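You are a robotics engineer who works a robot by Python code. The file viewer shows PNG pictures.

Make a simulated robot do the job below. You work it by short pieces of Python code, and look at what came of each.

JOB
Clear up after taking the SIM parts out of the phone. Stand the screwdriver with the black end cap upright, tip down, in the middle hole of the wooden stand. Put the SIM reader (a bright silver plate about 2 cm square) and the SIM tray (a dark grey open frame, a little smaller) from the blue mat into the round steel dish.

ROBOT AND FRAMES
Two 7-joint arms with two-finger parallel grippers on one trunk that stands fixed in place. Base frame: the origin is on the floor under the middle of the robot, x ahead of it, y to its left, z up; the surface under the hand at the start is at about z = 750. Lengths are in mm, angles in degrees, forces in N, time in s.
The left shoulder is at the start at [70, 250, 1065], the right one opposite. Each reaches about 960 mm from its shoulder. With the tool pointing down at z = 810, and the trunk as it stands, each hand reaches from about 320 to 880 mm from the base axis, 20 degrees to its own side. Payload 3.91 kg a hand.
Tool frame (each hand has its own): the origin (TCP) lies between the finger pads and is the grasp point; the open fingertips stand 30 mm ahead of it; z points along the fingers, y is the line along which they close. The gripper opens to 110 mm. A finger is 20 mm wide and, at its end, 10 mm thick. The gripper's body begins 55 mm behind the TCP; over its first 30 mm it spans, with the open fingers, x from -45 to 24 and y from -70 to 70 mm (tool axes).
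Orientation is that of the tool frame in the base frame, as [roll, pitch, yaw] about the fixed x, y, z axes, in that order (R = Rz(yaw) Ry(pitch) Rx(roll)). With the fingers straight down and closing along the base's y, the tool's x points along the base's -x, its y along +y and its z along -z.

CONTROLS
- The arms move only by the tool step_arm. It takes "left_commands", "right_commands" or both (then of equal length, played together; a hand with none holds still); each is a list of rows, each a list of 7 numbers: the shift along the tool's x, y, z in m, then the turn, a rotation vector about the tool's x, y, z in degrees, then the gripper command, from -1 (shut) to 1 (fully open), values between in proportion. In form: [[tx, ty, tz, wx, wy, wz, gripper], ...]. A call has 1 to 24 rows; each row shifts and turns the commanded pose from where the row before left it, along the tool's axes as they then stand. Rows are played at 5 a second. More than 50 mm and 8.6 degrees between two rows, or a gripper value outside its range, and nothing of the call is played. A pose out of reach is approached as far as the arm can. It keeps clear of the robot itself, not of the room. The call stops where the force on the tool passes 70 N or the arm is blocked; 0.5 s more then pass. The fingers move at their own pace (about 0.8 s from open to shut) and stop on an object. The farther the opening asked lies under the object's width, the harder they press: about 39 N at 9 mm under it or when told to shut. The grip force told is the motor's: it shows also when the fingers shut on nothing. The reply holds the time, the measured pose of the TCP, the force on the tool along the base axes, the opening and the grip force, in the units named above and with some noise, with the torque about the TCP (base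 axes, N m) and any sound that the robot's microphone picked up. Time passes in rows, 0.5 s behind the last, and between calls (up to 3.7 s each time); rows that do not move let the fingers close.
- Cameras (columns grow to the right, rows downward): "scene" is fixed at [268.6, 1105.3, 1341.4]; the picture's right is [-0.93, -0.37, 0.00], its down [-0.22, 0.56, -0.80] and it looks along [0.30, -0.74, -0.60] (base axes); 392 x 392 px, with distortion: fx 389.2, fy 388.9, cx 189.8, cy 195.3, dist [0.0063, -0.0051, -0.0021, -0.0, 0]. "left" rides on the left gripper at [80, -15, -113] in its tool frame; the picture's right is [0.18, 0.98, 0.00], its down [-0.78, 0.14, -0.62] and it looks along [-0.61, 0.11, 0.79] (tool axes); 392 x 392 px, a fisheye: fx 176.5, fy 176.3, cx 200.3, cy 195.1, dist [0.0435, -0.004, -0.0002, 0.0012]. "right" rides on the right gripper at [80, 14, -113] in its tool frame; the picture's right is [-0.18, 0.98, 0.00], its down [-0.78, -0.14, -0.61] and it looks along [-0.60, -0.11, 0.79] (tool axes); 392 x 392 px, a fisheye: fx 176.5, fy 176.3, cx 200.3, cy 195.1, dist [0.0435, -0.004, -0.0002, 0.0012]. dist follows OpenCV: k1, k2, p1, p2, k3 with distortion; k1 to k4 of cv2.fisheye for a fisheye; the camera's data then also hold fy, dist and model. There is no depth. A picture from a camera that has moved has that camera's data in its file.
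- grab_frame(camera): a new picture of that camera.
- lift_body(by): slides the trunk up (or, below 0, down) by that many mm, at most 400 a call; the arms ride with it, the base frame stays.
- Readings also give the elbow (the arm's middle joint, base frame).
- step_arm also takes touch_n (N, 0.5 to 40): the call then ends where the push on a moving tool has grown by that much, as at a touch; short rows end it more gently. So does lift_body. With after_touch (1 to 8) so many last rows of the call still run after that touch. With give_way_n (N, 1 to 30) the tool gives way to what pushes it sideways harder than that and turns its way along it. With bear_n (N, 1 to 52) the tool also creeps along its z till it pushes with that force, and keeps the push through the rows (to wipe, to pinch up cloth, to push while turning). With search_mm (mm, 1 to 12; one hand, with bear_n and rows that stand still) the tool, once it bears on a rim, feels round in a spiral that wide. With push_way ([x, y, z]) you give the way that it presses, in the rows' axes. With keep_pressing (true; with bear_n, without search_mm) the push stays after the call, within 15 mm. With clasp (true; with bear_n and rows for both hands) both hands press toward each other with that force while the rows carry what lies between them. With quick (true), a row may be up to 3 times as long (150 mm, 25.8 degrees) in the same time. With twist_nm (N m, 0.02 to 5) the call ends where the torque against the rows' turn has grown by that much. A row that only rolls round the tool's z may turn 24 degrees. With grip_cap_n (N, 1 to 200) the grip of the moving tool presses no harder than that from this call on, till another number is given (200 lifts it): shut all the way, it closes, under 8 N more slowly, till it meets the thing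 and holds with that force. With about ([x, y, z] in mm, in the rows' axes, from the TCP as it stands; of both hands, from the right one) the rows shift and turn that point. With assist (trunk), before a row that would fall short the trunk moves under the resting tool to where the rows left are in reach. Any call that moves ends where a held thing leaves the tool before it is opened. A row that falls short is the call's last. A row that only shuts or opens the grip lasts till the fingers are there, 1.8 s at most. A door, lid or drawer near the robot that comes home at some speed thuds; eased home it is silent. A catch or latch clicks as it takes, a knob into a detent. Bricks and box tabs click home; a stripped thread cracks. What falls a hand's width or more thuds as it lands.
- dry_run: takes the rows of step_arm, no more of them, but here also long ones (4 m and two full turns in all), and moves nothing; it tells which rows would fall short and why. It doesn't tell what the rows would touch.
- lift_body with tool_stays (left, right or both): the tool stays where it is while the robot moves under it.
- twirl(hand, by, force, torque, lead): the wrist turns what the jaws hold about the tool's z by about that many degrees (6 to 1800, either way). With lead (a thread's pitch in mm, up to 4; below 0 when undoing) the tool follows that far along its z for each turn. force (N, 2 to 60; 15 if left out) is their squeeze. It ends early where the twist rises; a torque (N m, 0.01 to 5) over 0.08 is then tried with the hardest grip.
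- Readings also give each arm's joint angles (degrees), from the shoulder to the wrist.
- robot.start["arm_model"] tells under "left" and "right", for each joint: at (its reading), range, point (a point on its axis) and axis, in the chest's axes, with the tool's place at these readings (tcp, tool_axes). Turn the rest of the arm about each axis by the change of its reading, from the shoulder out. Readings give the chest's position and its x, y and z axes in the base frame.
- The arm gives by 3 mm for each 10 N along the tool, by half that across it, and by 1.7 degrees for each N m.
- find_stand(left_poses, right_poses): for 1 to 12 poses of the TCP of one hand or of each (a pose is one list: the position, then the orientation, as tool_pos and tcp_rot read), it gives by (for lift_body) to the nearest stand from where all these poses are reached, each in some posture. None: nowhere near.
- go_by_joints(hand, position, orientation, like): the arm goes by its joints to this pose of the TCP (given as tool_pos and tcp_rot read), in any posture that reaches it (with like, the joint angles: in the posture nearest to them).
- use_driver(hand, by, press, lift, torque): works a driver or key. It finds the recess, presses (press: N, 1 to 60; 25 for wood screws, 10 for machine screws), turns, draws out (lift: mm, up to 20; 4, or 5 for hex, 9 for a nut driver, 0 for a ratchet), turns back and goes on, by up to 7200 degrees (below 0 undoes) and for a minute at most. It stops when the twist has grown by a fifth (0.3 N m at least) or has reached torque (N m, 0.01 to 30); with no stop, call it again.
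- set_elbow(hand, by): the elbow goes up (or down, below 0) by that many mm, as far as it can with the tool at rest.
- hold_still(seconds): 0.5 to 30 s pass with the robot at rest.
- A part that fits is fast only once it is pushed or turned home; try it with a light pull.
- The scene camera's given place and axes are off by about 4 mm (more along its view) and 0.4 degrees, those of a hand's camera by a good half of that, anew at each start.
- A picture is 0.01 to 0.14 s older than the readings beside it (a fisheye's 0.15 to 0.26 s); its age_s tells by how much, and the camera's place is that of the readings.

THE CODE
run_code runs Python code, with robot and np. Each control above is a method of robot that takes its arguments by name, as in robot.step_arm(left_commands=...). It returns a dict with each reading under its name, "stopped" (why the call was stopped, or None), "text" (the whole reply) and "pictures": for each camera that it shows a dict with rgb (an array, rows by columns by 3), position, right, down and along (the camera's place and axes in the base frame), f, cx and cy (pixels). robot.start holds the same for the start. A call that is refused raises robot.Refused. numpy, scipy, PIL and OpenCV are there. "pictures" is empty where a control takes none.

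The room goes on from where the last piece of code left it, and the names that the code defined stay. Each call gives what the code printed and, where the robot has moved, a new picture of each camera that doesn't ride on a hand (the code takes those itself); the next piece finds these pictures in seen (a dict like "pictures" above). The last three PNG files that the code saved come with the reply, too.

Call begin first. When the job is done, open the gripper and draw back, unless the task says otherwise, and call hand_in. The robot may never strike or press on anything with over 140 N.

Request:
begin()

```text
The code runs in /workdir/runs/start0.
clock: 0.0
left_tool_pos: [476.8, 533.2, 1007.8]
left_tcp_rot: [-179.9, -0.2, -180.0]
left_wrist_force: [-0.3, 0.1, 0.3]
left_ft_torque: [0.03, -0.02, -0.01]
left_finger_gap: 109.8
left_grasp_force: 0.1
left_joint angles: [65.9, 79.1, -41.3, 103.2, 91.2, -115.2, 22.4]
left_elbow: [156.1, 641.4, 1043.8]
right_tool_pos: [577.4, 62.0, 1006.2]
right_tcp_rot: [-179.8, 0.0, -180.0]
right_wrist_force: [-0.4, -0.2, 0.6]
right_ft_torque: [-0.01, 0.0, 0.0]
right_finger_gap: 109.8
right_grasp_force: 0.1
right_joint angles: [85.6, 4.0, -63.3, 82.2, 81.2, -115.3, 75.2]
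right_elbow: [470.3, -258.2, 1043.4]
trunk travel left (down, up): [-500.0, 440.0]
chest position: [3.5, 1.4, 1064.0]
chest axes: [[1.0, -0.0002, -0.0037], [0.0002, 1.0, -0.0021], [0.0037, 0.0021, 1.0]]
at 0 s; pictures: scene
```

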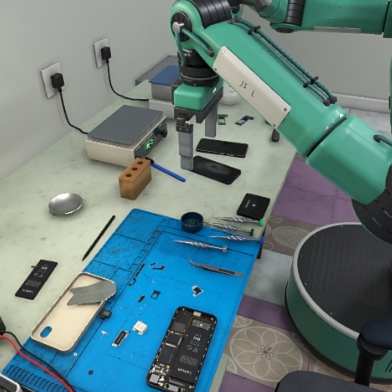

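```python
from PIL import Image
import cv2, os
print(robot.start.keys())
print(robot.start['arm_model'])
def save(p,name,s=3):
    im=Image.fromarray(p['rgb']); im=im.resize((im.width*s,im.height*s),Image.BICUBIC); im.save(name)
L=robot.grab_frame(camera='left'); R=robot.grab_frame(camera='right')
print(L['text'])
for k,v in L['pictures'].items(): print(k,{a:b for a,b in v.items() if a!='rgb'})
save(L['pictures']['left'],'l.png'); save(R['pictures']['right'],'r.png'); save(robot.start['pictures']['scene'],'s.png')
```

```text
dict_keys(['stopped', 'text', 'clock', 'left_tool_pos', 'left_tcp_rot', 'left_wrist_force', 'left_ft_torque', 'left_finger_gap', 'left_grasp_force', 'left_joint angles', 'left_elbow', 'right_tool_pos', 'right_tcp_rot', 'right_wrist_force', 'right_ft_torque', 'right_finger_gap', 'right_grasp_force', 'right_joint angles', 'right_elbow', 'trunk travel left (down, up)', 'chest position', 'chest axes', 'pictures', 'arm_model'])
{'left': {'at': [65.88, 79.07, -41.32, 103.19, 91.18, -115.17, 22.44], 'range': [[-66.0, 170.0], [-23.0, 147.0], [-147.0, 147.0], [2.0, 144.0], [-164.0, 164.0], [-115.0, 115.0], [-172.0, 172.0]], 'point': [[66.1, 172.2, 0.9], [66.1, 247.8, 1.1], [86.9, 365.6, -7.9], [153.3, 638.0, -20.3], [259.5, 615.5, 31.0], [469.3, 528.3, 139.0], [469.7, 528.4, 84.0]], 'axis': [[0.0, -1.0, -0.0021], [0.4053, -0.0019, 0.9142], [-0.1733, -0.982, 0.0748], [0.4065, -0.1405, -0.9028], [-0.8338, 0.3469, -0.4294], [-0.3817, -0.9243, -0.0053], [-0.0062, -0.0032, 1.0]], 'slides': [False, False, False, False, False, False, False], 'tcp': [470.5, 528.9, -51.0], 'tool_axes': [[-1.0, 0.0, -0.0062], [0.0, 1.0, 0.0032], [0.0062, 0.0032, -1.0]]}, 'right': {'at': [85.64, 3.97, -63.3, 82.22, 81.23, -115.32, 75.18], 'range': [[-66.0, 170.0], [-23.0, 147.0], [-147.0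, 147.0], [2.0, 144.0], [-164.0, 164.0], [-115.0, 115.0], [-172.0, 172.0]], 'point': [[66.1, -176.6, 0.2], [66.1, -252.2, 0.0], [185.5, -260.5, -8.6], [466.0, -262.1, -20.0], [512.4, -162.5, 28.5], [569.8, 57.1, 137.1], [570.1, 57.2, 82.1]], 'axis': [[0.0, -1.0, -0.0021], [-0.0723, 0.0021, -0.9974], [0.995, -0.0691, -0.0723], [0.0336, -0.4502, 0.8923], [0.228, 0.8727, 0.4317], [0.9668, -0.2553, 0.0056], [0.0066, 0.0029, -1.0]], 'slides': [False, False, False, False, False, False, False], 'tcp': [571.0, 57.6, -52.9], 'tool_axes': [[-1.0, -0.0004, -0.0066], [-0.0005, 1.0, 0.0029], [0.0066, 0.0029, -1.0]]}}
taken
left {'position': array([ 398.2,  520. , 1121.2]), 'right': array([-0.1786,  0.9839, -0.0022]), 'down': array([0.7753, 0.142 , 0.6154]), 'along': array([ 0.6058,  0.1082, -0.7882]), 'f': 176.5, 'cx': 200.3, 'cy': 195.1, 'fy': 176.3, 'dist': array([ 0.0435, -0.004 , -0.0002,  0.0012]), 'model': 'fisheye', 'age_s': 0.172}
at 0 s; pictures: l.png, r.png, s.png
```

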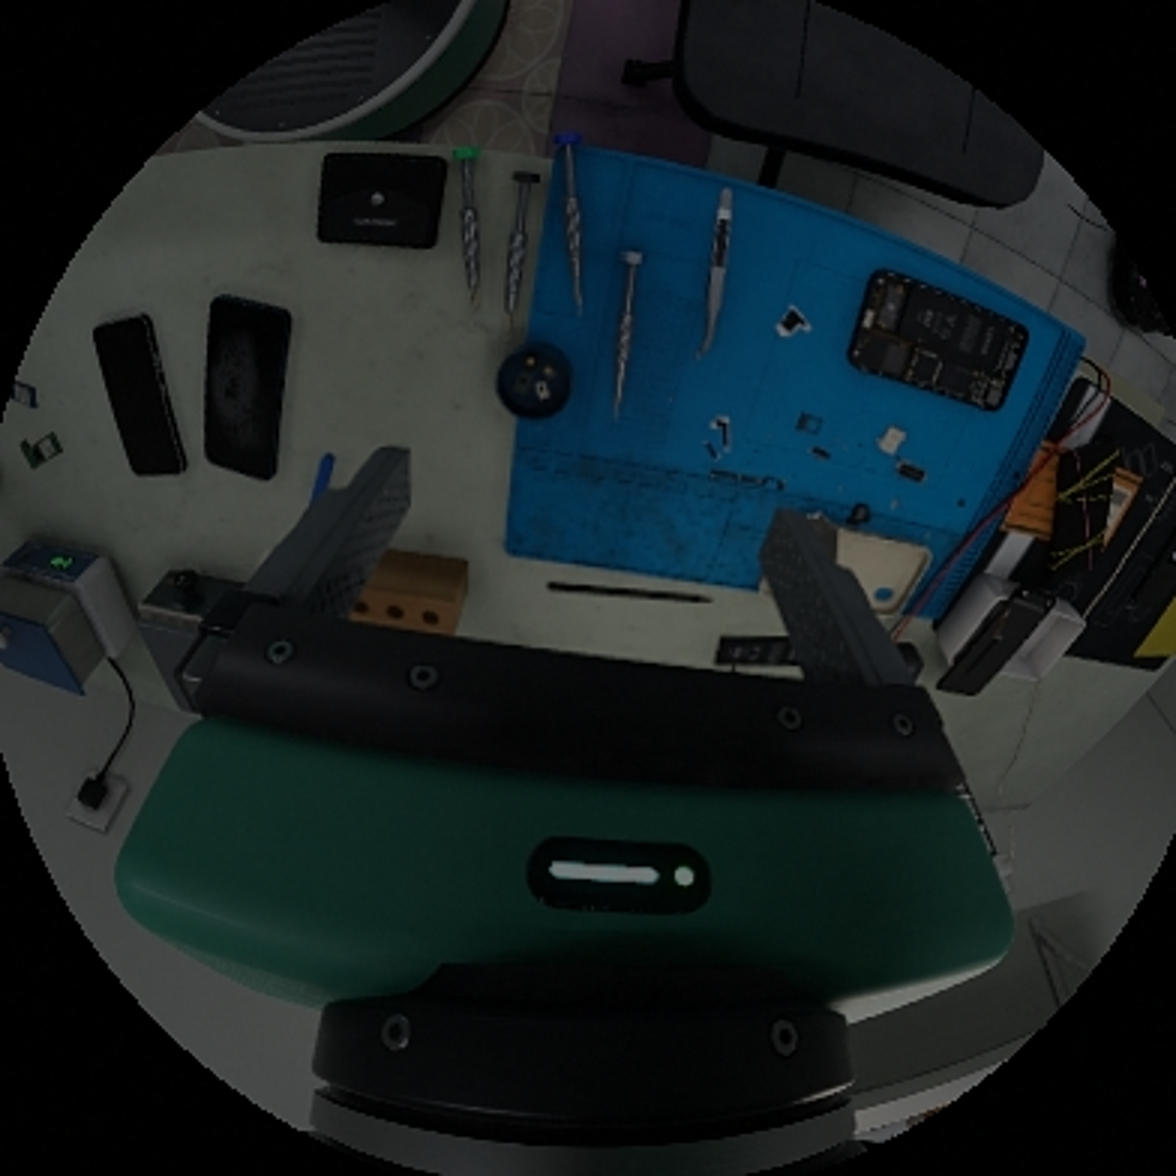

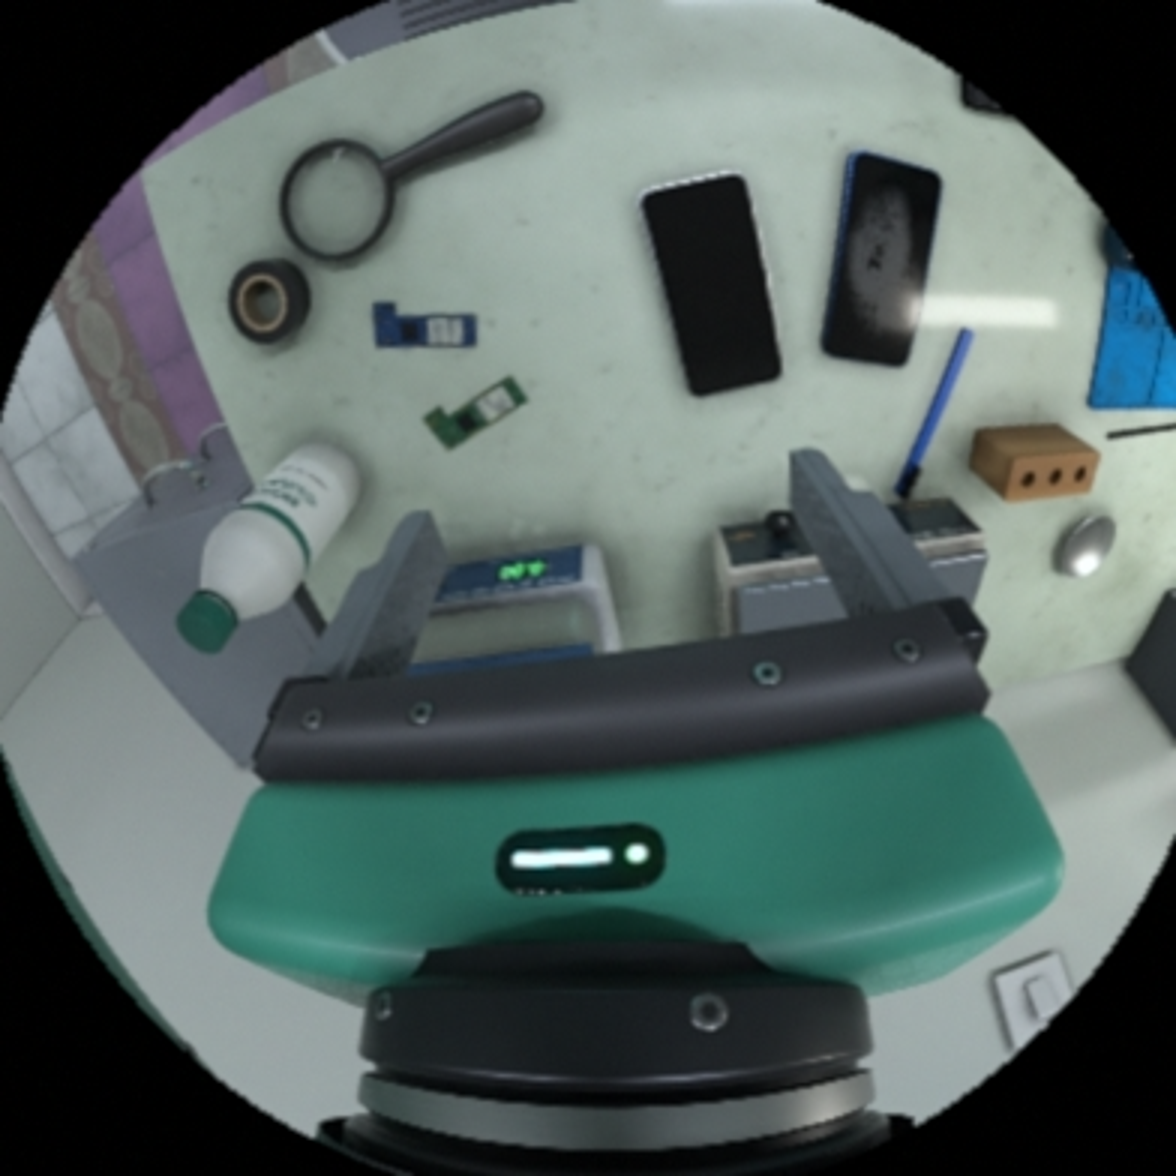

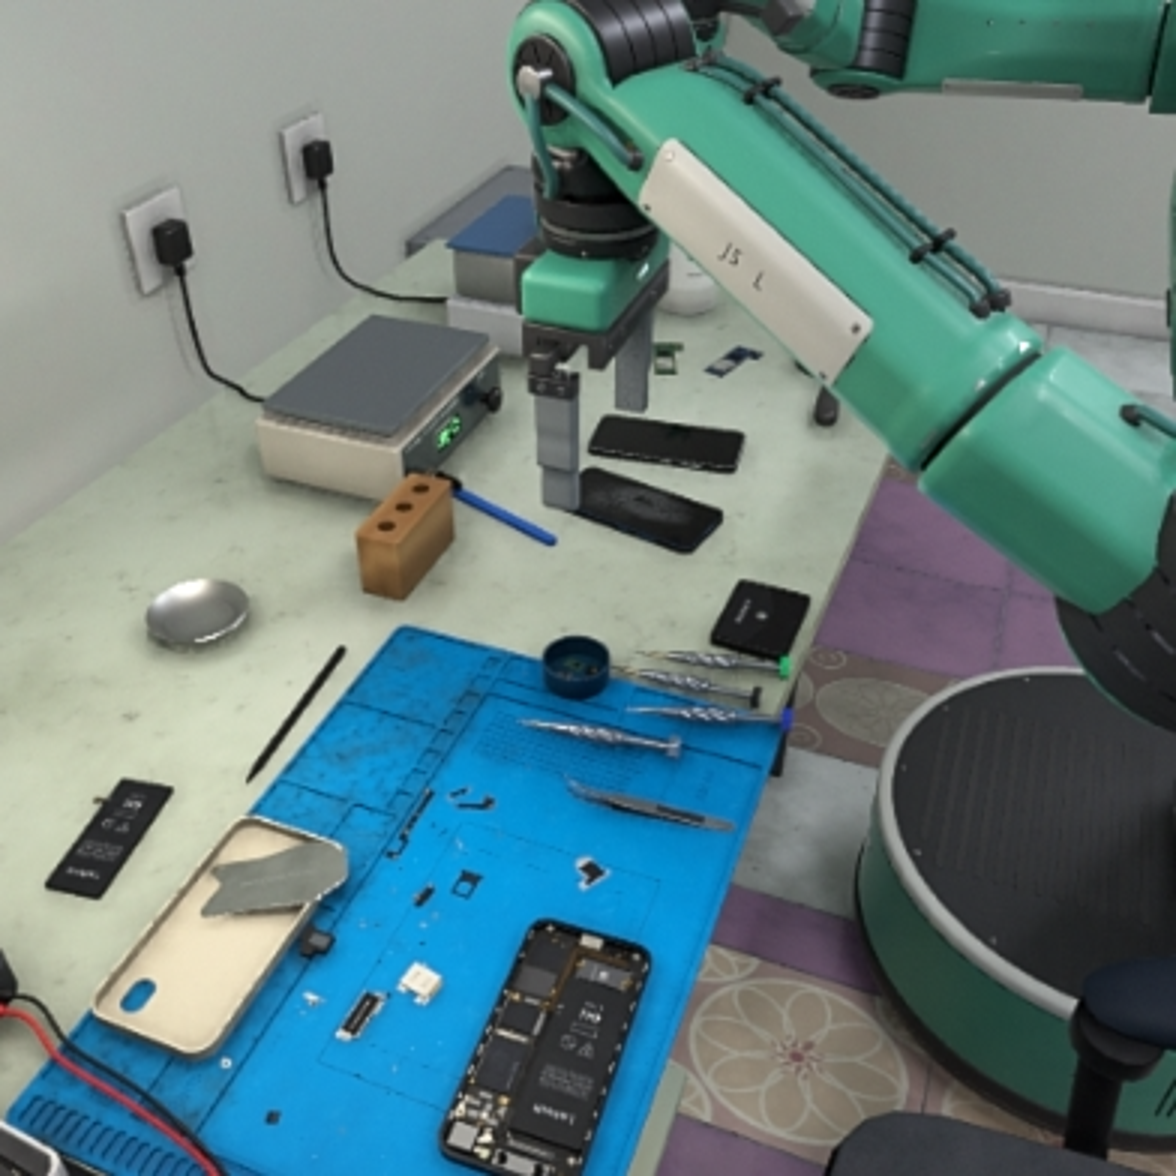

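```python
from scipy.spatial.transform import Rotation as Rot
np.set_printoptions(precision=2,suppress=True,linewidth=160)
def Kmat(p): return np.array([[p['f'],0,p['cx']],[0,p.get('fy',p['f']),p['cy']],[0,0,1.]])
def camR(p): return np.stack([p['right'],p['down'],p['along']],1)
def ray(p,uv):
    uv=np.array(uv,float).reshape(1,1,2)
    if p.get('model')=='fisheye':
        x=(uv[0,0,0]-p['cx'])/p['f']; y=(uv[0,0,1]-p['cy'])/p['fy']
        td=np.hypot(x,y); k=p['dist']; t=td
        for _ in range(20): t=td/(1+k[0]*t**2+k[1]*t**4+k[2]*t**6+k[3]*t**8)
        d=np.array([x/td*np.sin(t),y/td*np.sin(t),np.cos(t)])
    else:
        n=cv2.undistortPoints(uv,Kmat(p),np.array(p['dist'],float))[0,0]; d=np.array([n[0],n[1],1])
    d=camR(p)@d
    return np.array(p['position'],float), d/np.linalg.norm(d)
def proj(p,X):
    X=np.atleast_2d(np.array(X,float)); c=(X-p['position'])@camR(p)
    if p.get('model')=='fisheye':
        r=np.hypot(c[:,0],c[:,1]); t=np.arctan2(r,c[:,2]); k=p['dist']
        td=t*(1+k[0]*t**2+k[1]*t**4+k[2]*t**6+k[3]*t**8)
        return np.stack([p['cx']+p['f']*td*c[:,0]/np.maximum(r,1e-9),p['cy']+p['fy']*td*c[:,1]/np.maximum(r,1e-9)],1)
    return cv2.projectPoints(c,np.zeros(3),np.zeros(3),Kmat(p),np.array(p['dist'],float))[0][:,0]
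def onz(p,uv,z):
    o,d=ray(p,uv); return o+d*(z-o[2])/d[2]
def tri(obs):
    A=np.zeros((3,3));b=np.zeros(3);rs=[]
    for p,uv in obs:
        o,d=ray(p,uv);M=np.eye(3)-np.outer(d,d);A+=M;b+=M@o;rs.append((o,M))
    X=np.linalg.solve(A,b)
    return X,[round(float(np.linalg.norm(M@(X-o))),2) for o,M in rs]
def u3(u,v,s=3): return ((u+.5)/s-.5,(v+.5)/s-.5)
S0=robot.start['pictures']['scene'];L0=L['pictures']['left'];R0=R['pictures']['right']
print({a:b for a,b in S0.items() if a!='rgb'})
print('reader',tri([(S0,u3(420,981)),(L0,u3(891,439))]))
print('tray',tri([(S0,u3(466,883)),(L0,u3(809,423))]))
print('blackcap',tri([(S0,u3(755,697)),(L0,u3(526,178))]))
print('greencap',tri([(S0,u3(786,666)),(L0,u3(466,154))]))
print('bluecap',tri([(S0,u3(788,719)),(L0,u3(568,139))]))
print('silvercap',tri([(S0,u3(675,746)),(L0,u3(631,258))]))
print('midhole',tri([(S0,u3(404,507)),(L0,u3(396,611)),(R0,u3(1056,476))]))
print('hole L',tri([(S0,u3(386,526)),(L0,u3(431,617)),(R0,u3(1080,473))]))
print('dish',tri([(S0,u3(197,610)),(R0,u3(1086,545))]))
print('matcorner',tri([(S0,u3(402,627)),(L0,u3(507,552)),(R0,u3(1090,406))]))
```

```text
{'position': array([ 268.6, 1105.3, 1341.4]), 'right': array([-0.93, -0.37,  0.  ]), 'down': array([-0.22,  0.56, -0.8 ]), 'along': array([ 0.3 , -0.74, -0.6 ]), 'f': 389.2, 'cx': 189.8, 'cy': 195.3, 'fy': 388.9, 'dist': array([ 0.01, -0.01, -0.  , -0.  ,  0.  ]), 'model': 'radial', 'age_s': 0.033}
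reader (array([494.46, 769.  , 756.  ]), [2.08, 2.08])
tray (array([500.7 , 695.74, 755.36]), [2.24, 2.24])
blackcap (array([375.65, 468.66, 762.5 ]), [2.9, 2.9])
greencap (array([363.16, 430.05, 765.5 ]), [2.01, 2.01])
bluecap (array([347.72, 490.2 , 769.51]), [2.02, 2.02])
silvercap (array([414.94, 540.79, 764.12]), [1.85, 1.85])
midhole (array([691.79, 407.02, 813.47]), [4.13, 3.79, 2.14])
hole L (array([692.18, 436.48, 813.01]), [4.22, 3.58, 2.6])
dish (array([811.54, 541.47, 766.31]), [2.53, 2.53])
matcorner (array([655.49, 488.68, 759.73]), [3.61, 3.42, 2.53])
at 0 s; pictures: none, as the robot has not moved
```

```python
state={'r':robot.start}
grip={'left':1.0,'right':1.0}
def upd(r): state['r']=r; return r
def pose(h='left',r=None):
    r=r or state['r']
    return np.array(r[h+'_tool_pos'],float), Rot.from_euler('xyz',r[h+'_tcp_rot'],degrees=True).as_matrix()
def gcmd(mm): return float(np.clip(mm/55.-1,-1,1))
def mkrows(p0,R0_,p1,R1,g,step=30,ang=6,nmin=1):
    rv=Rot.from_matrix(R0_.T@R1).as_rotvec(degrees=True)
    n=int(max(nmin,np.ceil(np.linalg.norm(p1-p0)/step),np.ceil(np.linalg.norm(rv)/ang)))
    rows=[];Rc=R0_.copy();dR=Rot.from_rotvec(rv/n,degrees=True).as_matrix()
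    for i in range(n):
        t=Rc.T@(p1-p0)/n/1000; rows.append([*map(float,t),*map(float,rv/n),g]); Rc=Rc@dR
    return rows
def brief(h='left'):
    r=state['r']
    print(h,'pos',r[h+'_tool_pos'],'rot',r[h+'_tcp_rot'],'F',r[h+'_wrist_force'],'gap',r[h+'_finger_gap'],'gf',r[h+'_grasp_force'],'q',r[h+'_joint angles'],'elb',r[h+'_elbow'],'stop',r.get('stopped'))
def goto(p1=None,R1=None,h='left',g=None,step=30,ang=6,quiet=False,nmin=1,**kw):
    p0,Rc=pose(h)
    p1=p0 if p1 is None else np.array(p1,float); R1=Rc if R1 is None else R1
    if g is not None: grip[h]=g
    rows=mkrows(p0,Rc,p1,R1,grip[h],step,ang,nmin)
    for i in range(0,len(rows),24):
        r=upd(robot.step_arm(**{h+'_commands':rows[i:i+24]},**kw))
        if r['stopped']: break
    if not quiet: brief(h)
    return r
def dry(p1,R1,h='left'):
    p0,Rc=pose(h)
    rows=mkrows(p0,Rc,np.array(p1,float),R1,grip[h],50,10)
    if len(rows)>24: rows=mkrows(p0,Rc,np.array(p1,float),R1,grip[h],1000,1000,24)
    print(robot.dry_run(**{h+'_commands':rows})['text'])
RD=np.diag([-1.,1,-1])
def Rz(a): return Rot.from_euler('z',a,degrees=True).as_matrix()
def Ry(a): return Rot.from_euler('y',a,degrees=True).as_matrix()
def Rx(a): return Rot.from_euler('x',a,degrees=True).as_matrix()
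def snap(cam='left',n=4):
    ps=[robot.grab_frame(camera=cam)['pictures'][cam] for _ in range(n)]
    p=dict(ps[-1]); p['rgb']=np.mean([q['rgb'].astype(float) for q in ps],0)
    for k in ['position','right','down','along']: p[k]=np.mean([q[k] for q in ps],0)
    p['cam']=cam; p['tool']=pose(cam) if cam!='scene' else None
    return p
def enh(p):
    a=np.array(p['rgb'],float)
    if p.get('cam')=='left': a=255*np.clip(a/140,0,1)**0.8
    return a.clip(0,255).astype(np.uint8)
def show(p,name,box=None,s=3,pts=None):
    im=Image.fromarray(enh(p))
    if box is None: box=(0,0,392,392)
    im=im.crop(box); im=im.resize((im.width*s,im.height*s),Image.BICUBIC)
    a=np.array(im)
    if pts is not None:
        for u,v in proj(p,pts):
            cv2.drawMarker(a,(int(round((u-box[0]+.5)*s-.5)),int(round((v-box[1]+.5)*s-.5))),(255,0,0),cv2.MARKER_CROSS,12,1)
    Image.fromarray(a).save(name)
def ortho(p,name,x0,x1,y0,y1,z,ppm=6,grid=10,pts=None,ret=False):
    # top view: up = +x, left = +y
    xs=x1-(np.arange(int((x1-x0)*ppm))+.5)/ppm; ys=y1-(np.arange(int((y1-y0)*ppm))+.5)/ppm
    Y,X=np.meshgrid(ys,xs); P=np.stack([X.ravel(),Y.ravel(),np.full(X.size,float(z))],1)
    uv=proj(p,P).reshape(*X.shape,2).astype(np.float32)
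    a=cv2.remap(enh(p),uv[...,0],uv[...,1],cv2.INTER_CUBIC)
    if ret: return a
    if grid:
        for x in range(int(np.ceil(x0/grid)*grid),int(x1)+1,grid):
            r=int((x1-x)*ppm); cv2.line(a,(0,r),(8,r),(255,255,0),1); cv2.putText(a,str(x),(10,r+4),0,0.4,(255,255,0),1)
            for y in range(int(np.ceil(y0/grid)*grid),int(y1)+1,grid):
                cv2.circle(a,(int((y1-y)*ppm),r),1,(255,255,0),-1)
        for y in range(int(np.ceil(y0/grid)*grid),int(y1)+1,grid):
            c=int((y1-y)*ppm); cv2.line(a,(c,0),(c,8),(255,255,0),1); cv2.putText(a,str(y),(c-12,20),0,0.4,(255,255,0),1)
    if pts is not None:
        for q in pts: cv2.drawMarker(a,(int((y1-q[1])*ppm),int((x1-q[0])*ppm)),(255,0,0),cv2.MARKER_CROSS,12,1)
    Image.fromarray(a).save(name)
r=goto([450,480,850],RD)
print(r['text'])
A1=snap(); show(A1,'a.png'); ortho(A1,'b.png',330,530,400,570,757,5)
```

```text
left pos [451.0, 478.5, 851.4] rot [179.9, 0.3, -179.9] F [-0.2, 1.1, -0.4] gap 109.8 gf 0.0 q [48.4, 84.5, -49.2, 116.5, 86.1, -90.8, 30.6] elb [116.6, 646.5, 1043.2] stop None
clock: 2.3
left_tool_pos: [451.0, 478.5, 851.4]
left_tcp_rot: [179.9, 0.3, -179.9]
left_wrist_force: [-0.2, 1.1, -0.4]
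left_ft_torque: [0.01, 0.02, 0.02]
left_finger_gap: 109.8
left_grasp_force: 0.0
left_joint angles: [48.4, 84.5, -49.2, 116.5, 86.1, -90.8, 30.6]
left_elbow: [116.6, 646.5, 1043.2]
right_tool_pos: [577.3, 61.9, 1006.3]
right_tcp_rot: [-179.8, -0.1, -180.0]
right_wrist_force: [-0.3, -0.2, -0.3]
right_ft_torque: [-0.01, -0.01, 0.03]
right_finger_gap: 109.8
right_grasp_force: 0.1
right_joint angles: [85.6, 3.9, -63.3, 82.1, 81.3, -115.4, 75.2]
right_elbow: [470.3, -258.2, 1043.4]
left joints allow a turn about the tool's z of: [200.0, -140.0]
trunk travel left (down, up): [-500.0, 440.0]
chest position: [3.3, 1.3, 1064.0]
chest axes: [[1.0, 0.0, -0.0035], [0.0, 1.0, -0.002], [0.0035, 0.002, 1.0]]
at 2 s; pictures: scene, a.png, b.png
```

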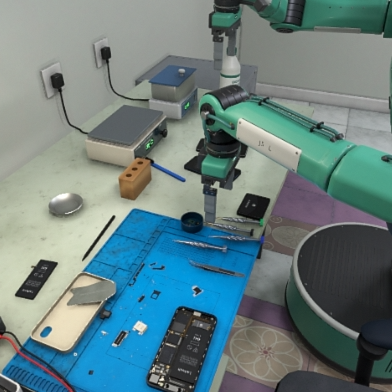

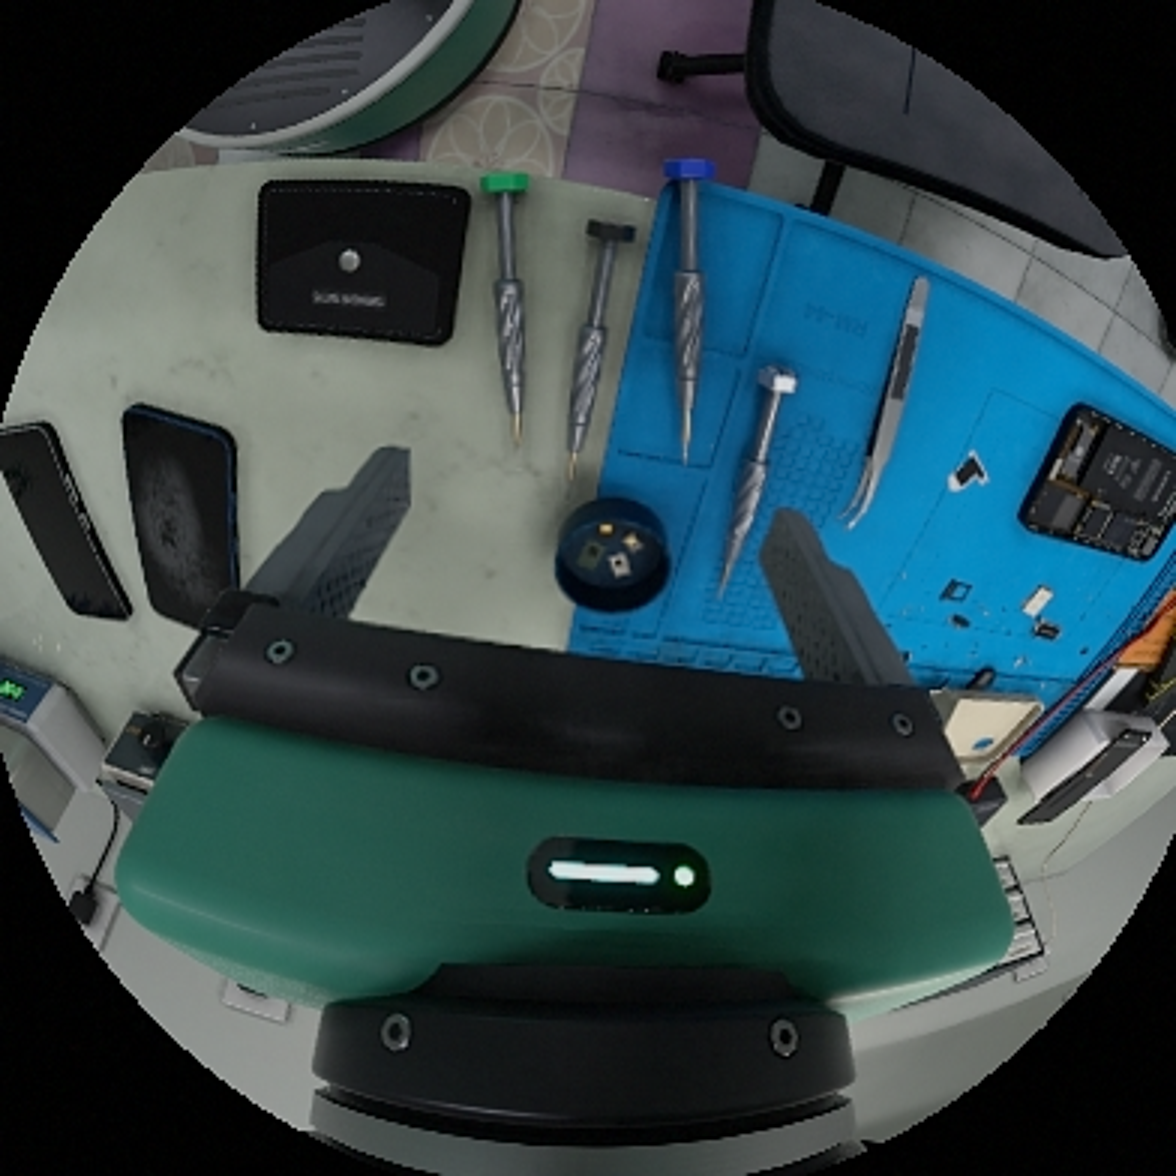

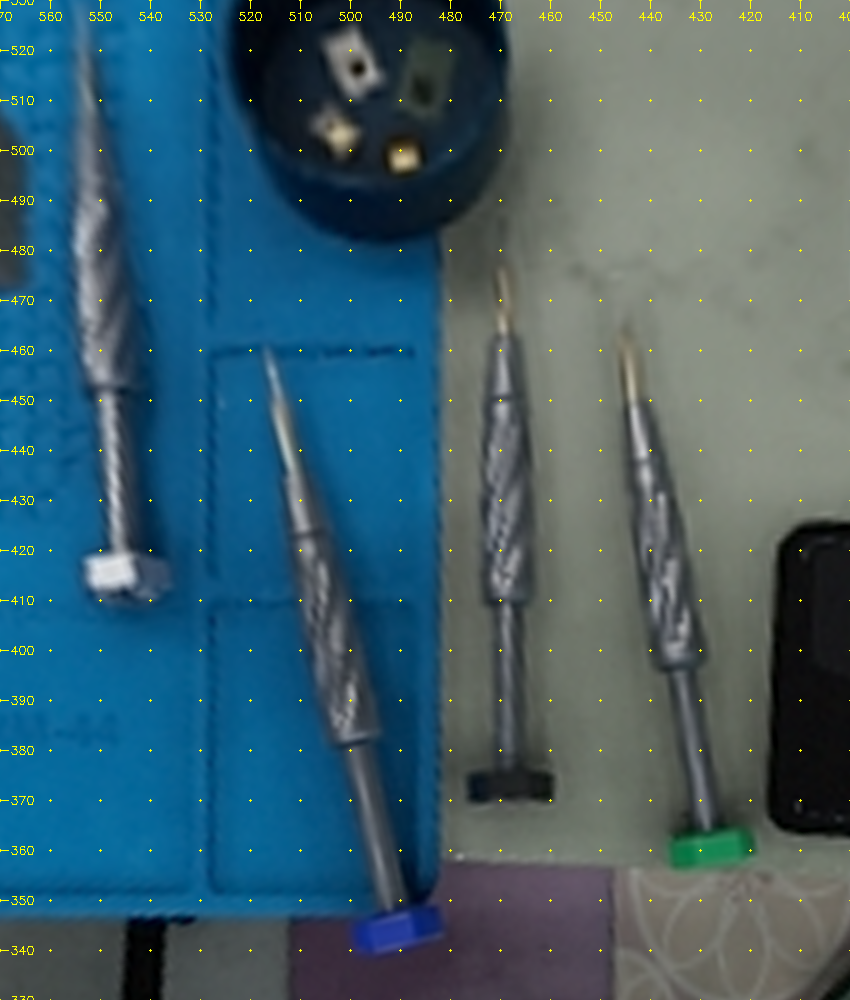

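```python
import time; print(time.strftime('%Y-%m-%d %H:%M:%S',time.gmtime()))
views=[A1]
for pos,yaw in [([470,470,820],0),([430,500,830],45),([430,510,830],90),([440,470,830],-45),([440,450,830],-80),([440,520,900],0)]:
    goto(pos,Rz(yaw)@RD)
    upd(robot.hold_still(seconds=0.5))
    views.append(snap())
ims=[ortho(v,'',340,540,400,600,755,2.5,ret=True) for v in views[1:]]
Image.fromarray(np.vstack([np.hstack(ims[:3]),np.hstack(ims[3:])])).save('a.png')
show(views[3],'b.png')
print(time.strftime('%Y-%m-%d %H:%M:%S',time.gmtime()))
```

```text
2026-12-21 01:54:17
left pos [470.9, 470.9, 822.2] rot [-179.9, 0.0, 180.0] F [0.3, -0.3, -0.3] gap 109.8 gf 0.0 q [47.0, 80.3, -50.5, 113.4, 82.6, -89.6, 30.7] elb [139.5, 640.0, 1014.8] stop None
left pos [429.7, 499.2, 827.0] rot [179.6, -0.2, -135.2] F [0.3, 0.0, -0.1] gap 109.8 gf 0.0 q [43.2, 89.4, -50.1, 117.0, 86.4, -84.4, 72.4] elb [92.7, 648.2, 1061.9] stop None
left pos [428.5, 511.4, 832.4] rot [-179.7, -0.1, -89.5] F [-0.2, 0.2, 0.6] gap 109.8 gf 0.0 q [42.2, 91.0, -49.2, 116.4, 87.3, -83.0, 116.3] elb [86.4, 651.4, 1065.8] stop None
left pos [440.2, 469.0, 829.1] rot [180.0, 0.0, 134.7] F [-0.4, 0.9, 0.2] gap 109.8 gf 0.1 q [43.8, 85.0, -49.0, 118.5, 84.3, -87.2, -13.1] elb [114.1, 647.7, 1043.0] stop None
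left pos [438.4, 449.5, 829.2] rot [179.7, 0.1, 99.8] F [0.2, -0.6, -0.1] gap 109.8 gf 0.0 q [43.8, 83.5, -48.5, 120.5, 83.4, -88.2, -45.0] elb [121.8, 645.2, 1032.7] stop None
left pos [442.4, 520.5, 901.8] rot [-180.0, -0.2, -179.8] F [-0.6, -0.2, 0.7] gap 109.8 gf 0.0 q [46.7, 89.3, -42.2, 113.4, 91.4, -94.4, 24.0] elb [94.3, 649.5, 1065.0] stop None
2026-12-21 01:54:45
at 21 s; pictures: scene, a.png, b.png
```

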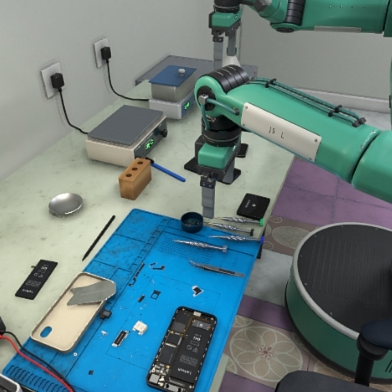

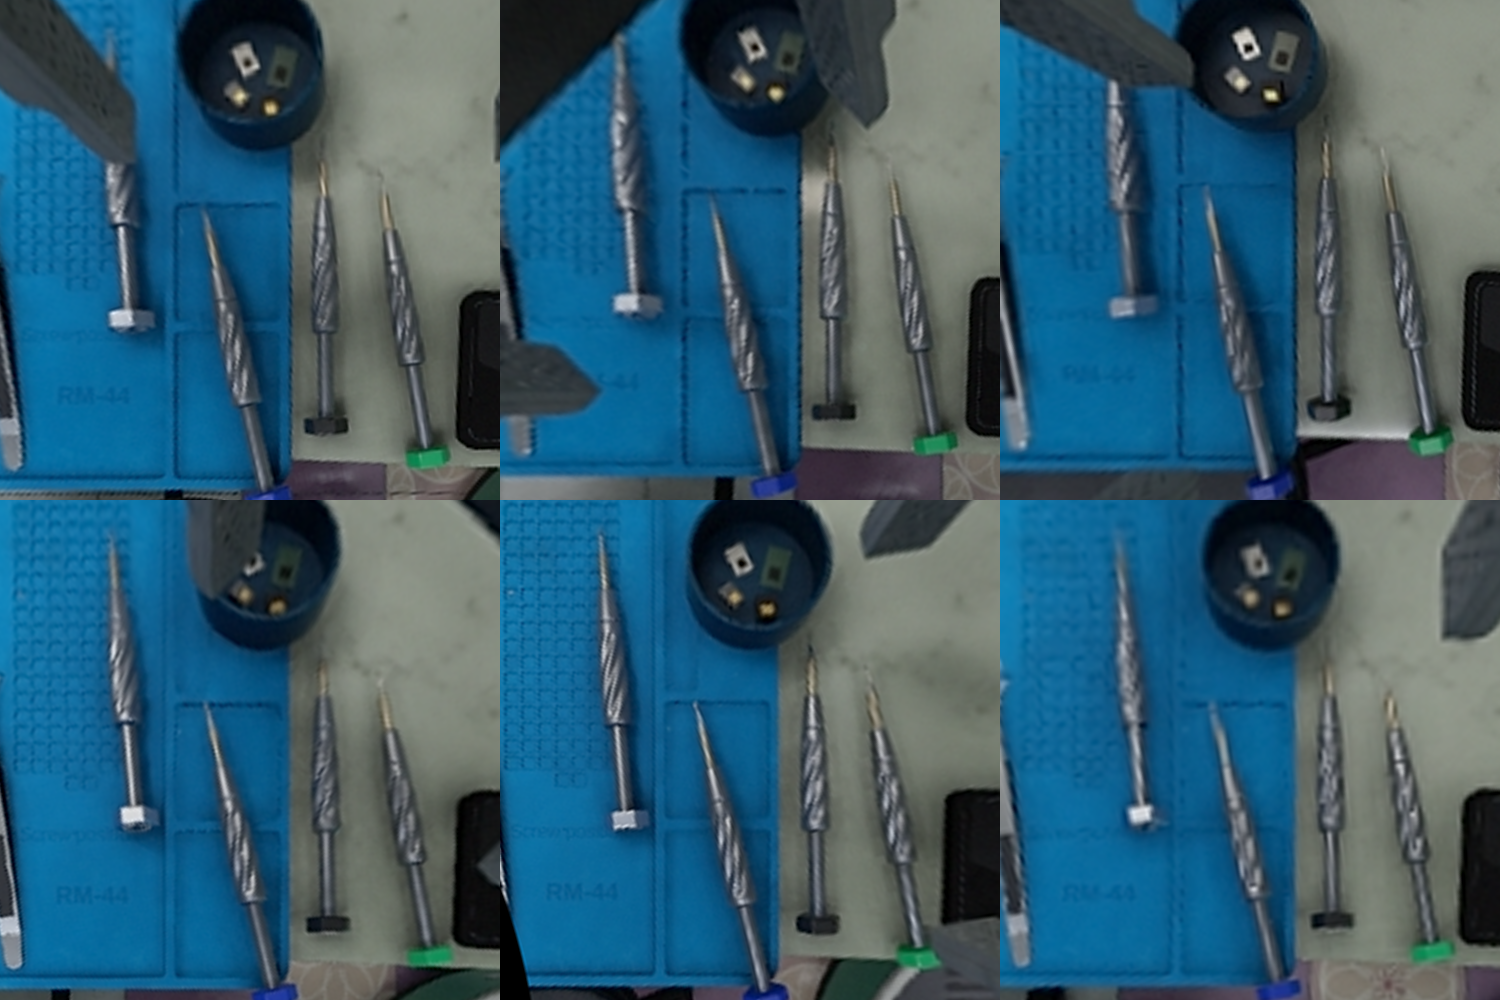

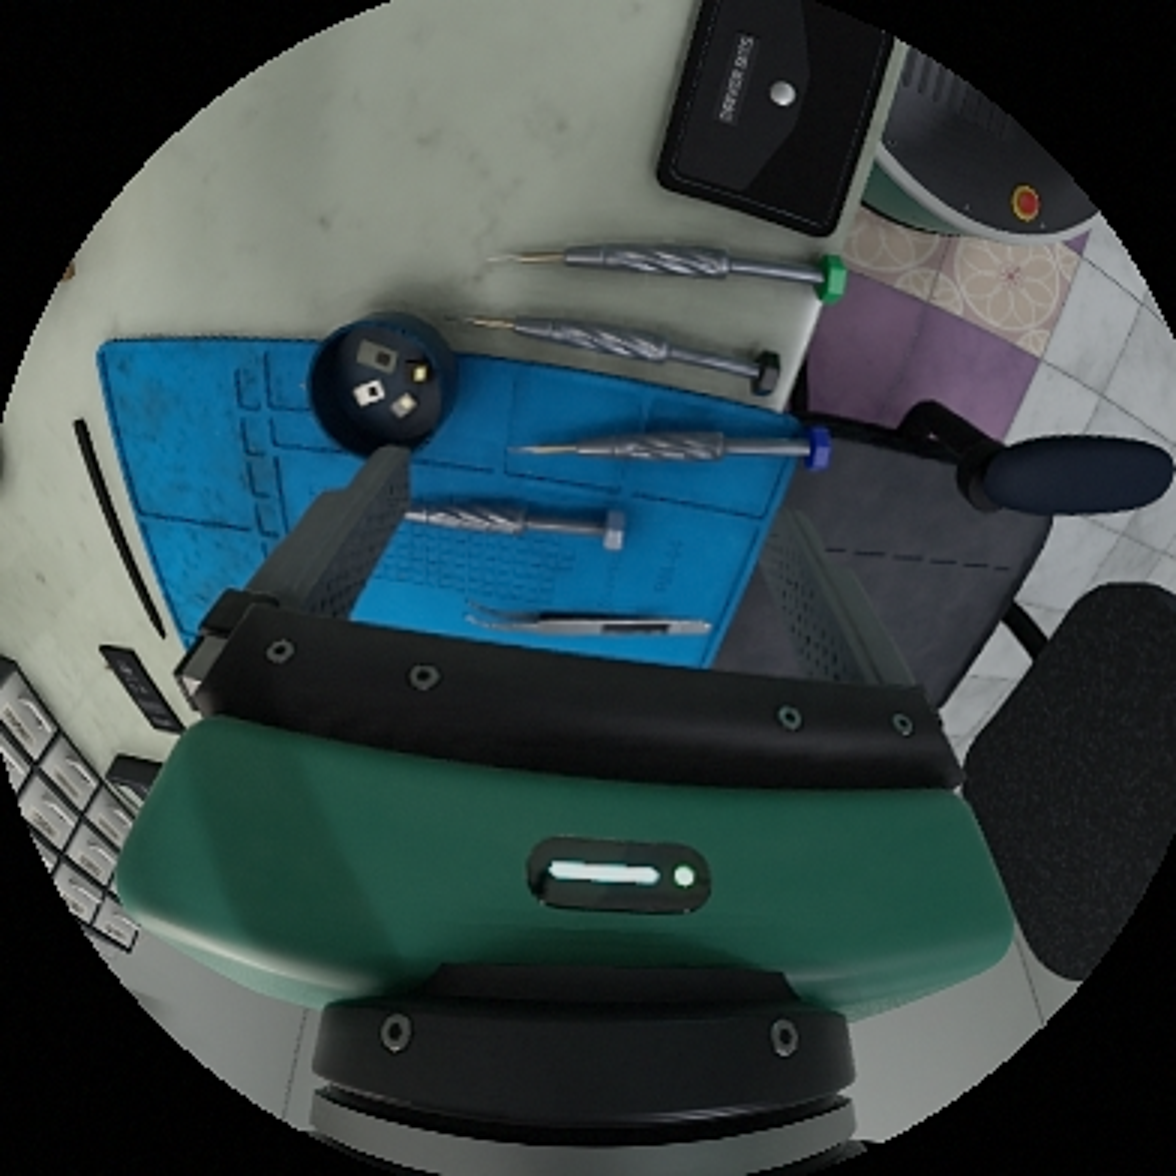

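```python
show(views[2],'a.png'); show(views[4],'b.png'); show(views[5],'c.png')
```

```text
at 21 s; pictures: a.png, b.png, c.png
```

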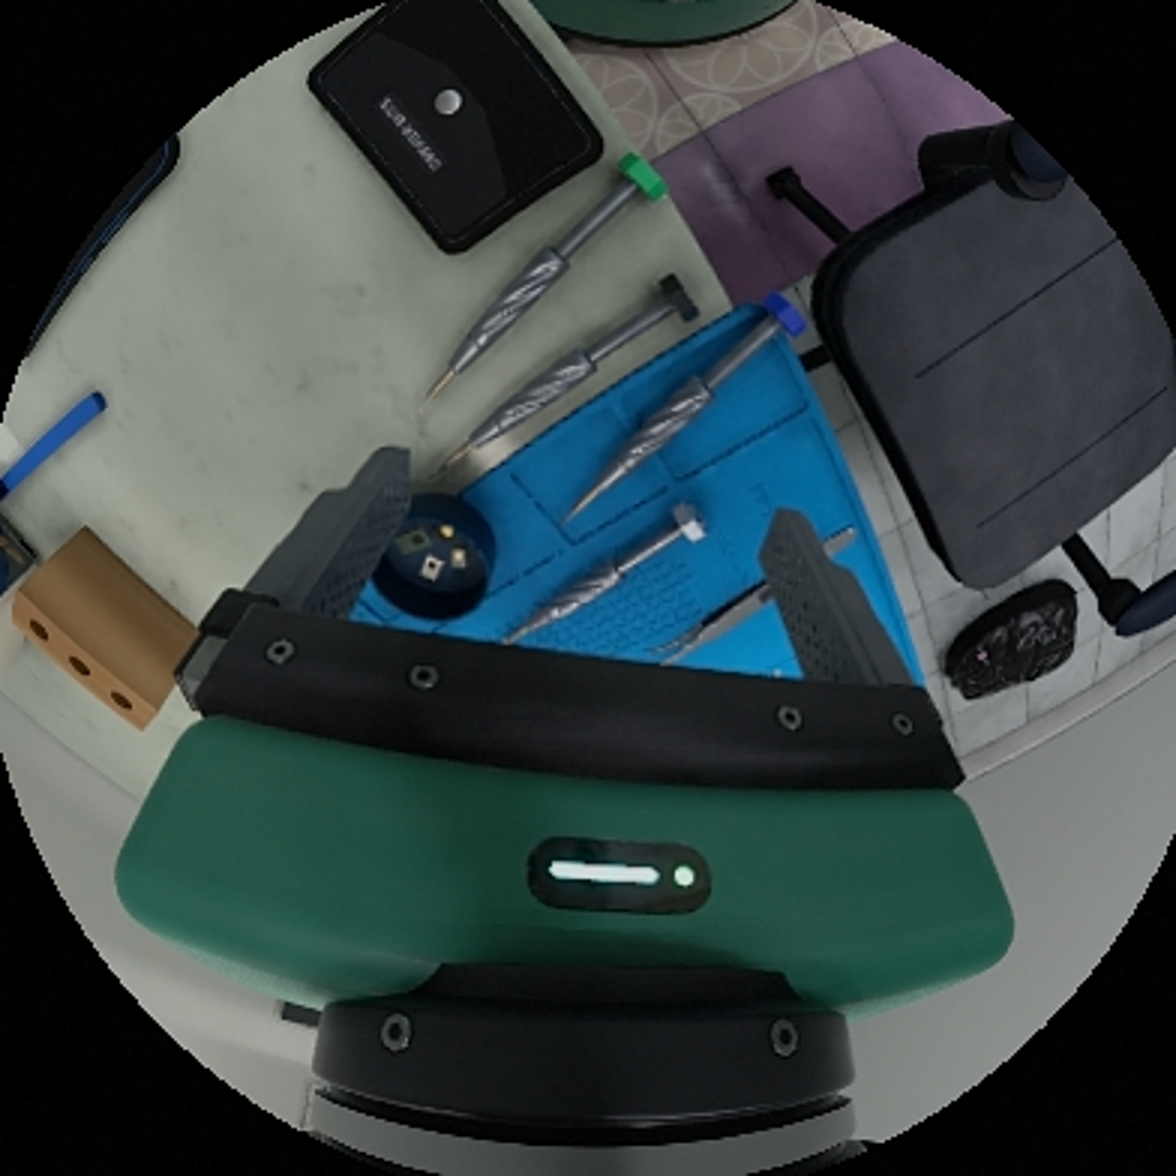

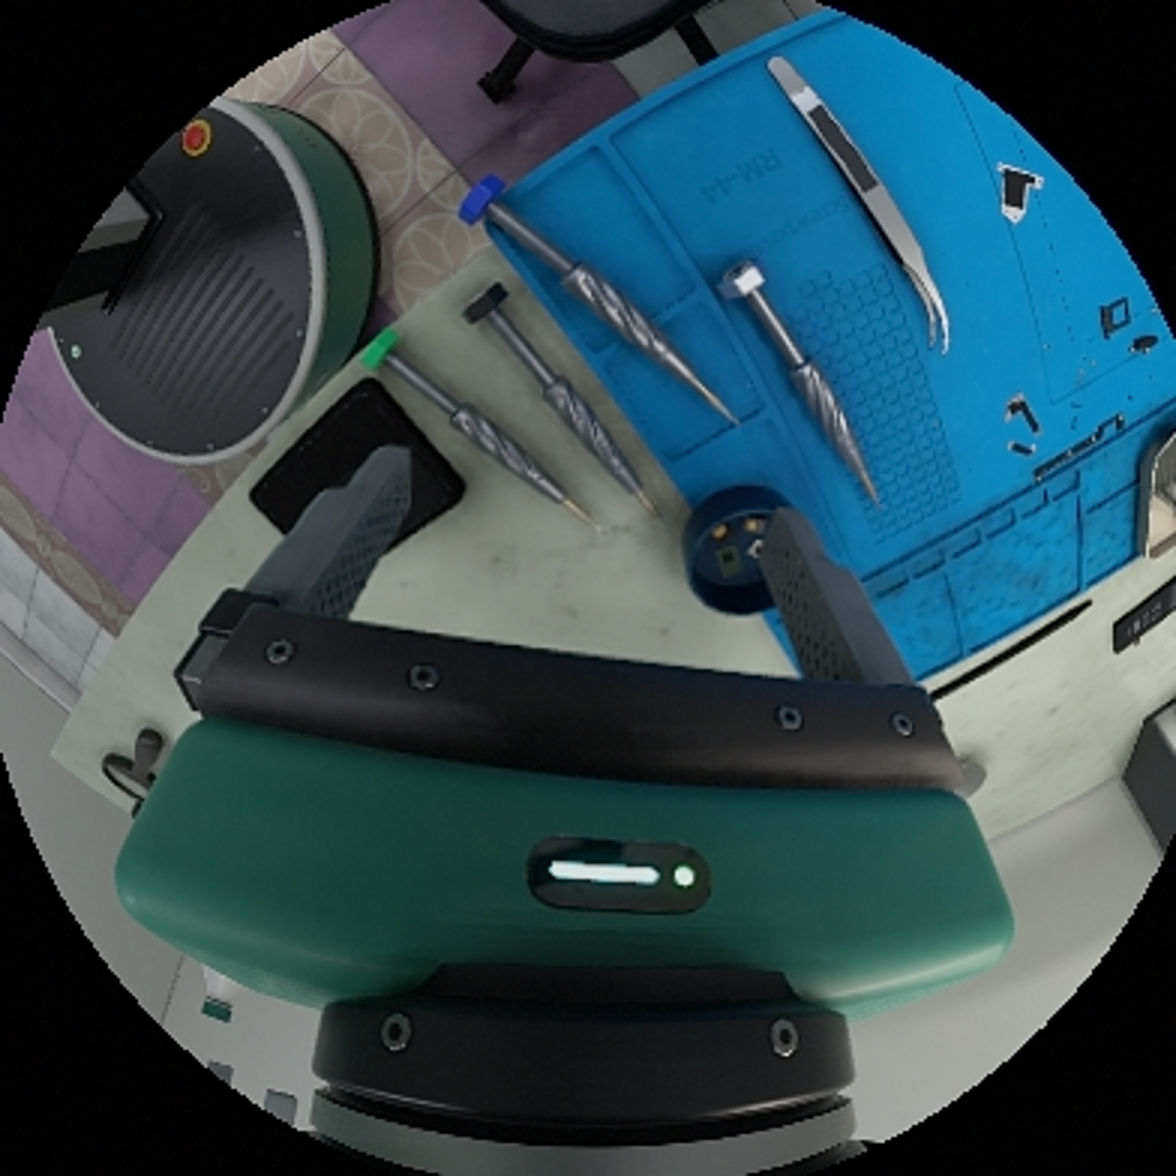

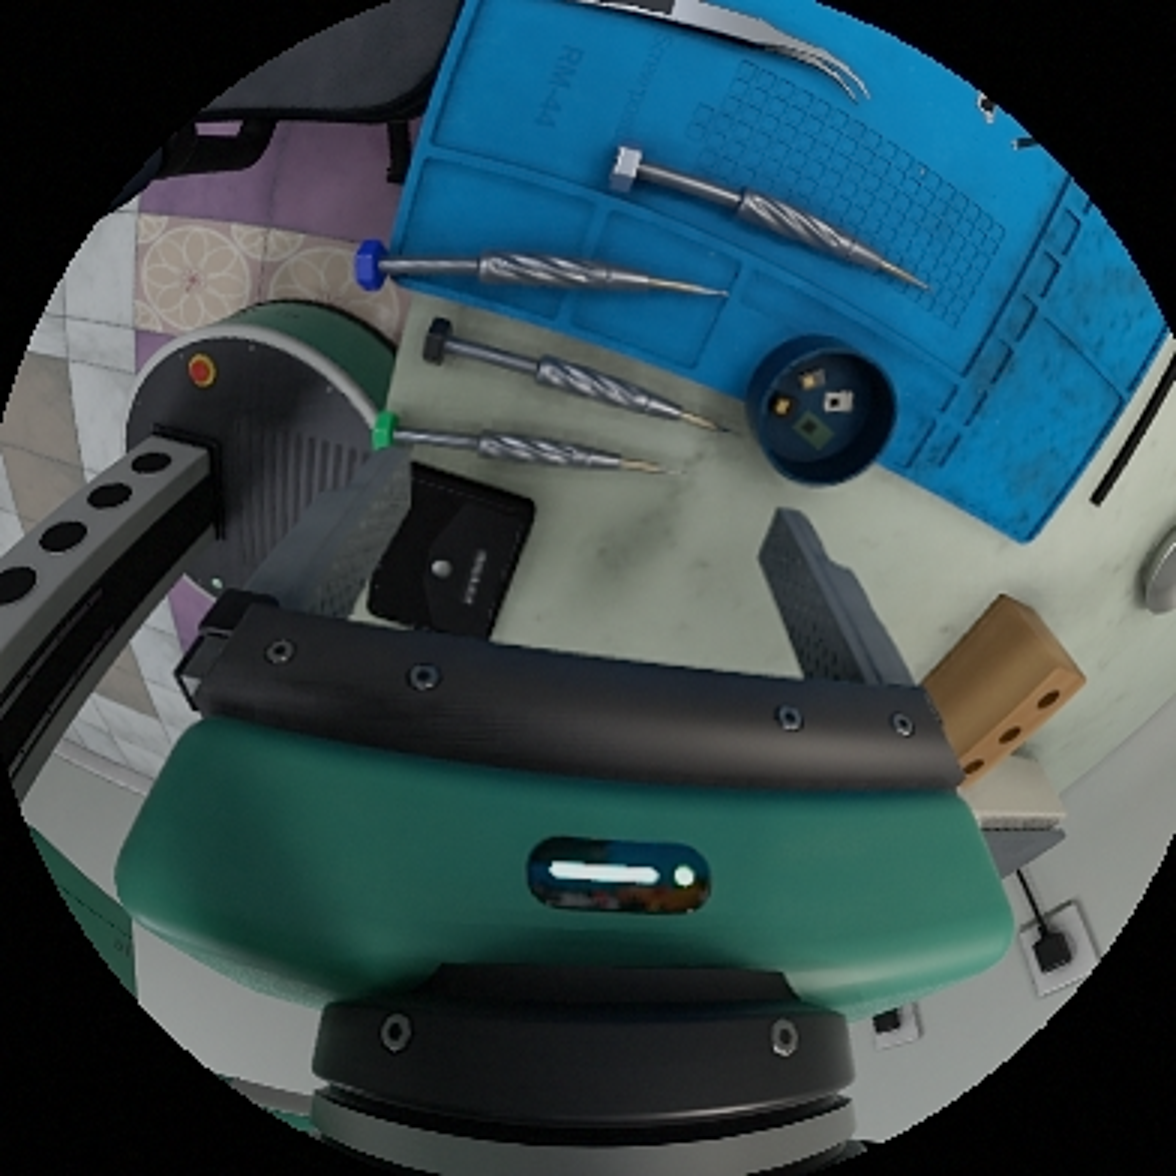

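```python
print([ (ray(views[3],u3(*q))[1]) for q in [(1150,590),(1170,700),(1080,980),(970,760)]], views[3]['position'])
def look(pos,R):
    goto(pos,R); upd(robot.hold_still(seconds=0.5)); views.append(snap()); return views[-1]
look([520,730,850],RD)      #7
look([500,770,825],Rz(60)@RD)  #8
look([520,700,825],Rz(-50)@RD) #9
look([540,730,825],RD)         #10
show(views[10],'a.png'); ortho(views[10],'b.png',440,560,660,820,753,7)
ims=[ortho(v,'',440,560,660,820,753,4,ret=True) for v in views[7:11]]
Image.fromarray(np.vstack([np.hstack(ims[:2]),np.hstack(ims[2:])])).save('c.png')
```

```text
[array([-0.89,  0.18, -0.43]), array([-0.92,  0.28, -0.29]), array([-0.81,  0.58, -0.  ]), array([-0.73,  0.55, -0.4 ])] [443.6 431.5 944.9]
left pos [520.5, 731.7, 852.3] rot [180.0, -0.1, -179.7] F [-0.2, -0.8, 0.8] gap 109.8 gf 0.0 q [54.1, 77.8, -47.0, 69.8, 80.5, -94.7, -10.9] elb [158.3, 637.0, 1018.3] stop None
left pos [498.2, 768.1, 823.1] rot [-179.9, 0.0, -120.0] F [-0.1, -0.1, -1.0] gap 109.8 gf 0.1 q [48.0, 79.3, -44.7, 65.5, 82.0, -90.1, 43.1] elb [144.4, 638.0, 1015.1] stop None
left pos [519.0, 701.0, 825.9] rot [-179.8, 0.1, 129.8] F [0.1, 0.1, 0.1] gap 109.8 gf 0.0 q [51.0, 78.7, -48.7, 75.3, 82.5, -90.8, -56.4] elb [152.4, 638.9, 1012.8] stop None
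left pos [542.2, 728.9, 824.5] rot [179.7, 0.0, -179.8] F [0.6, 0.1, 0.4] gap 109.8 gf 0.1 q [53.8, 73.6, -47.1, 65.5, 77.7, -92.8, -11.9] elb [180.1, 630.9, 1005.0] stop None
at 33 s; pictures: scene, a.png, b.png, c.png
```

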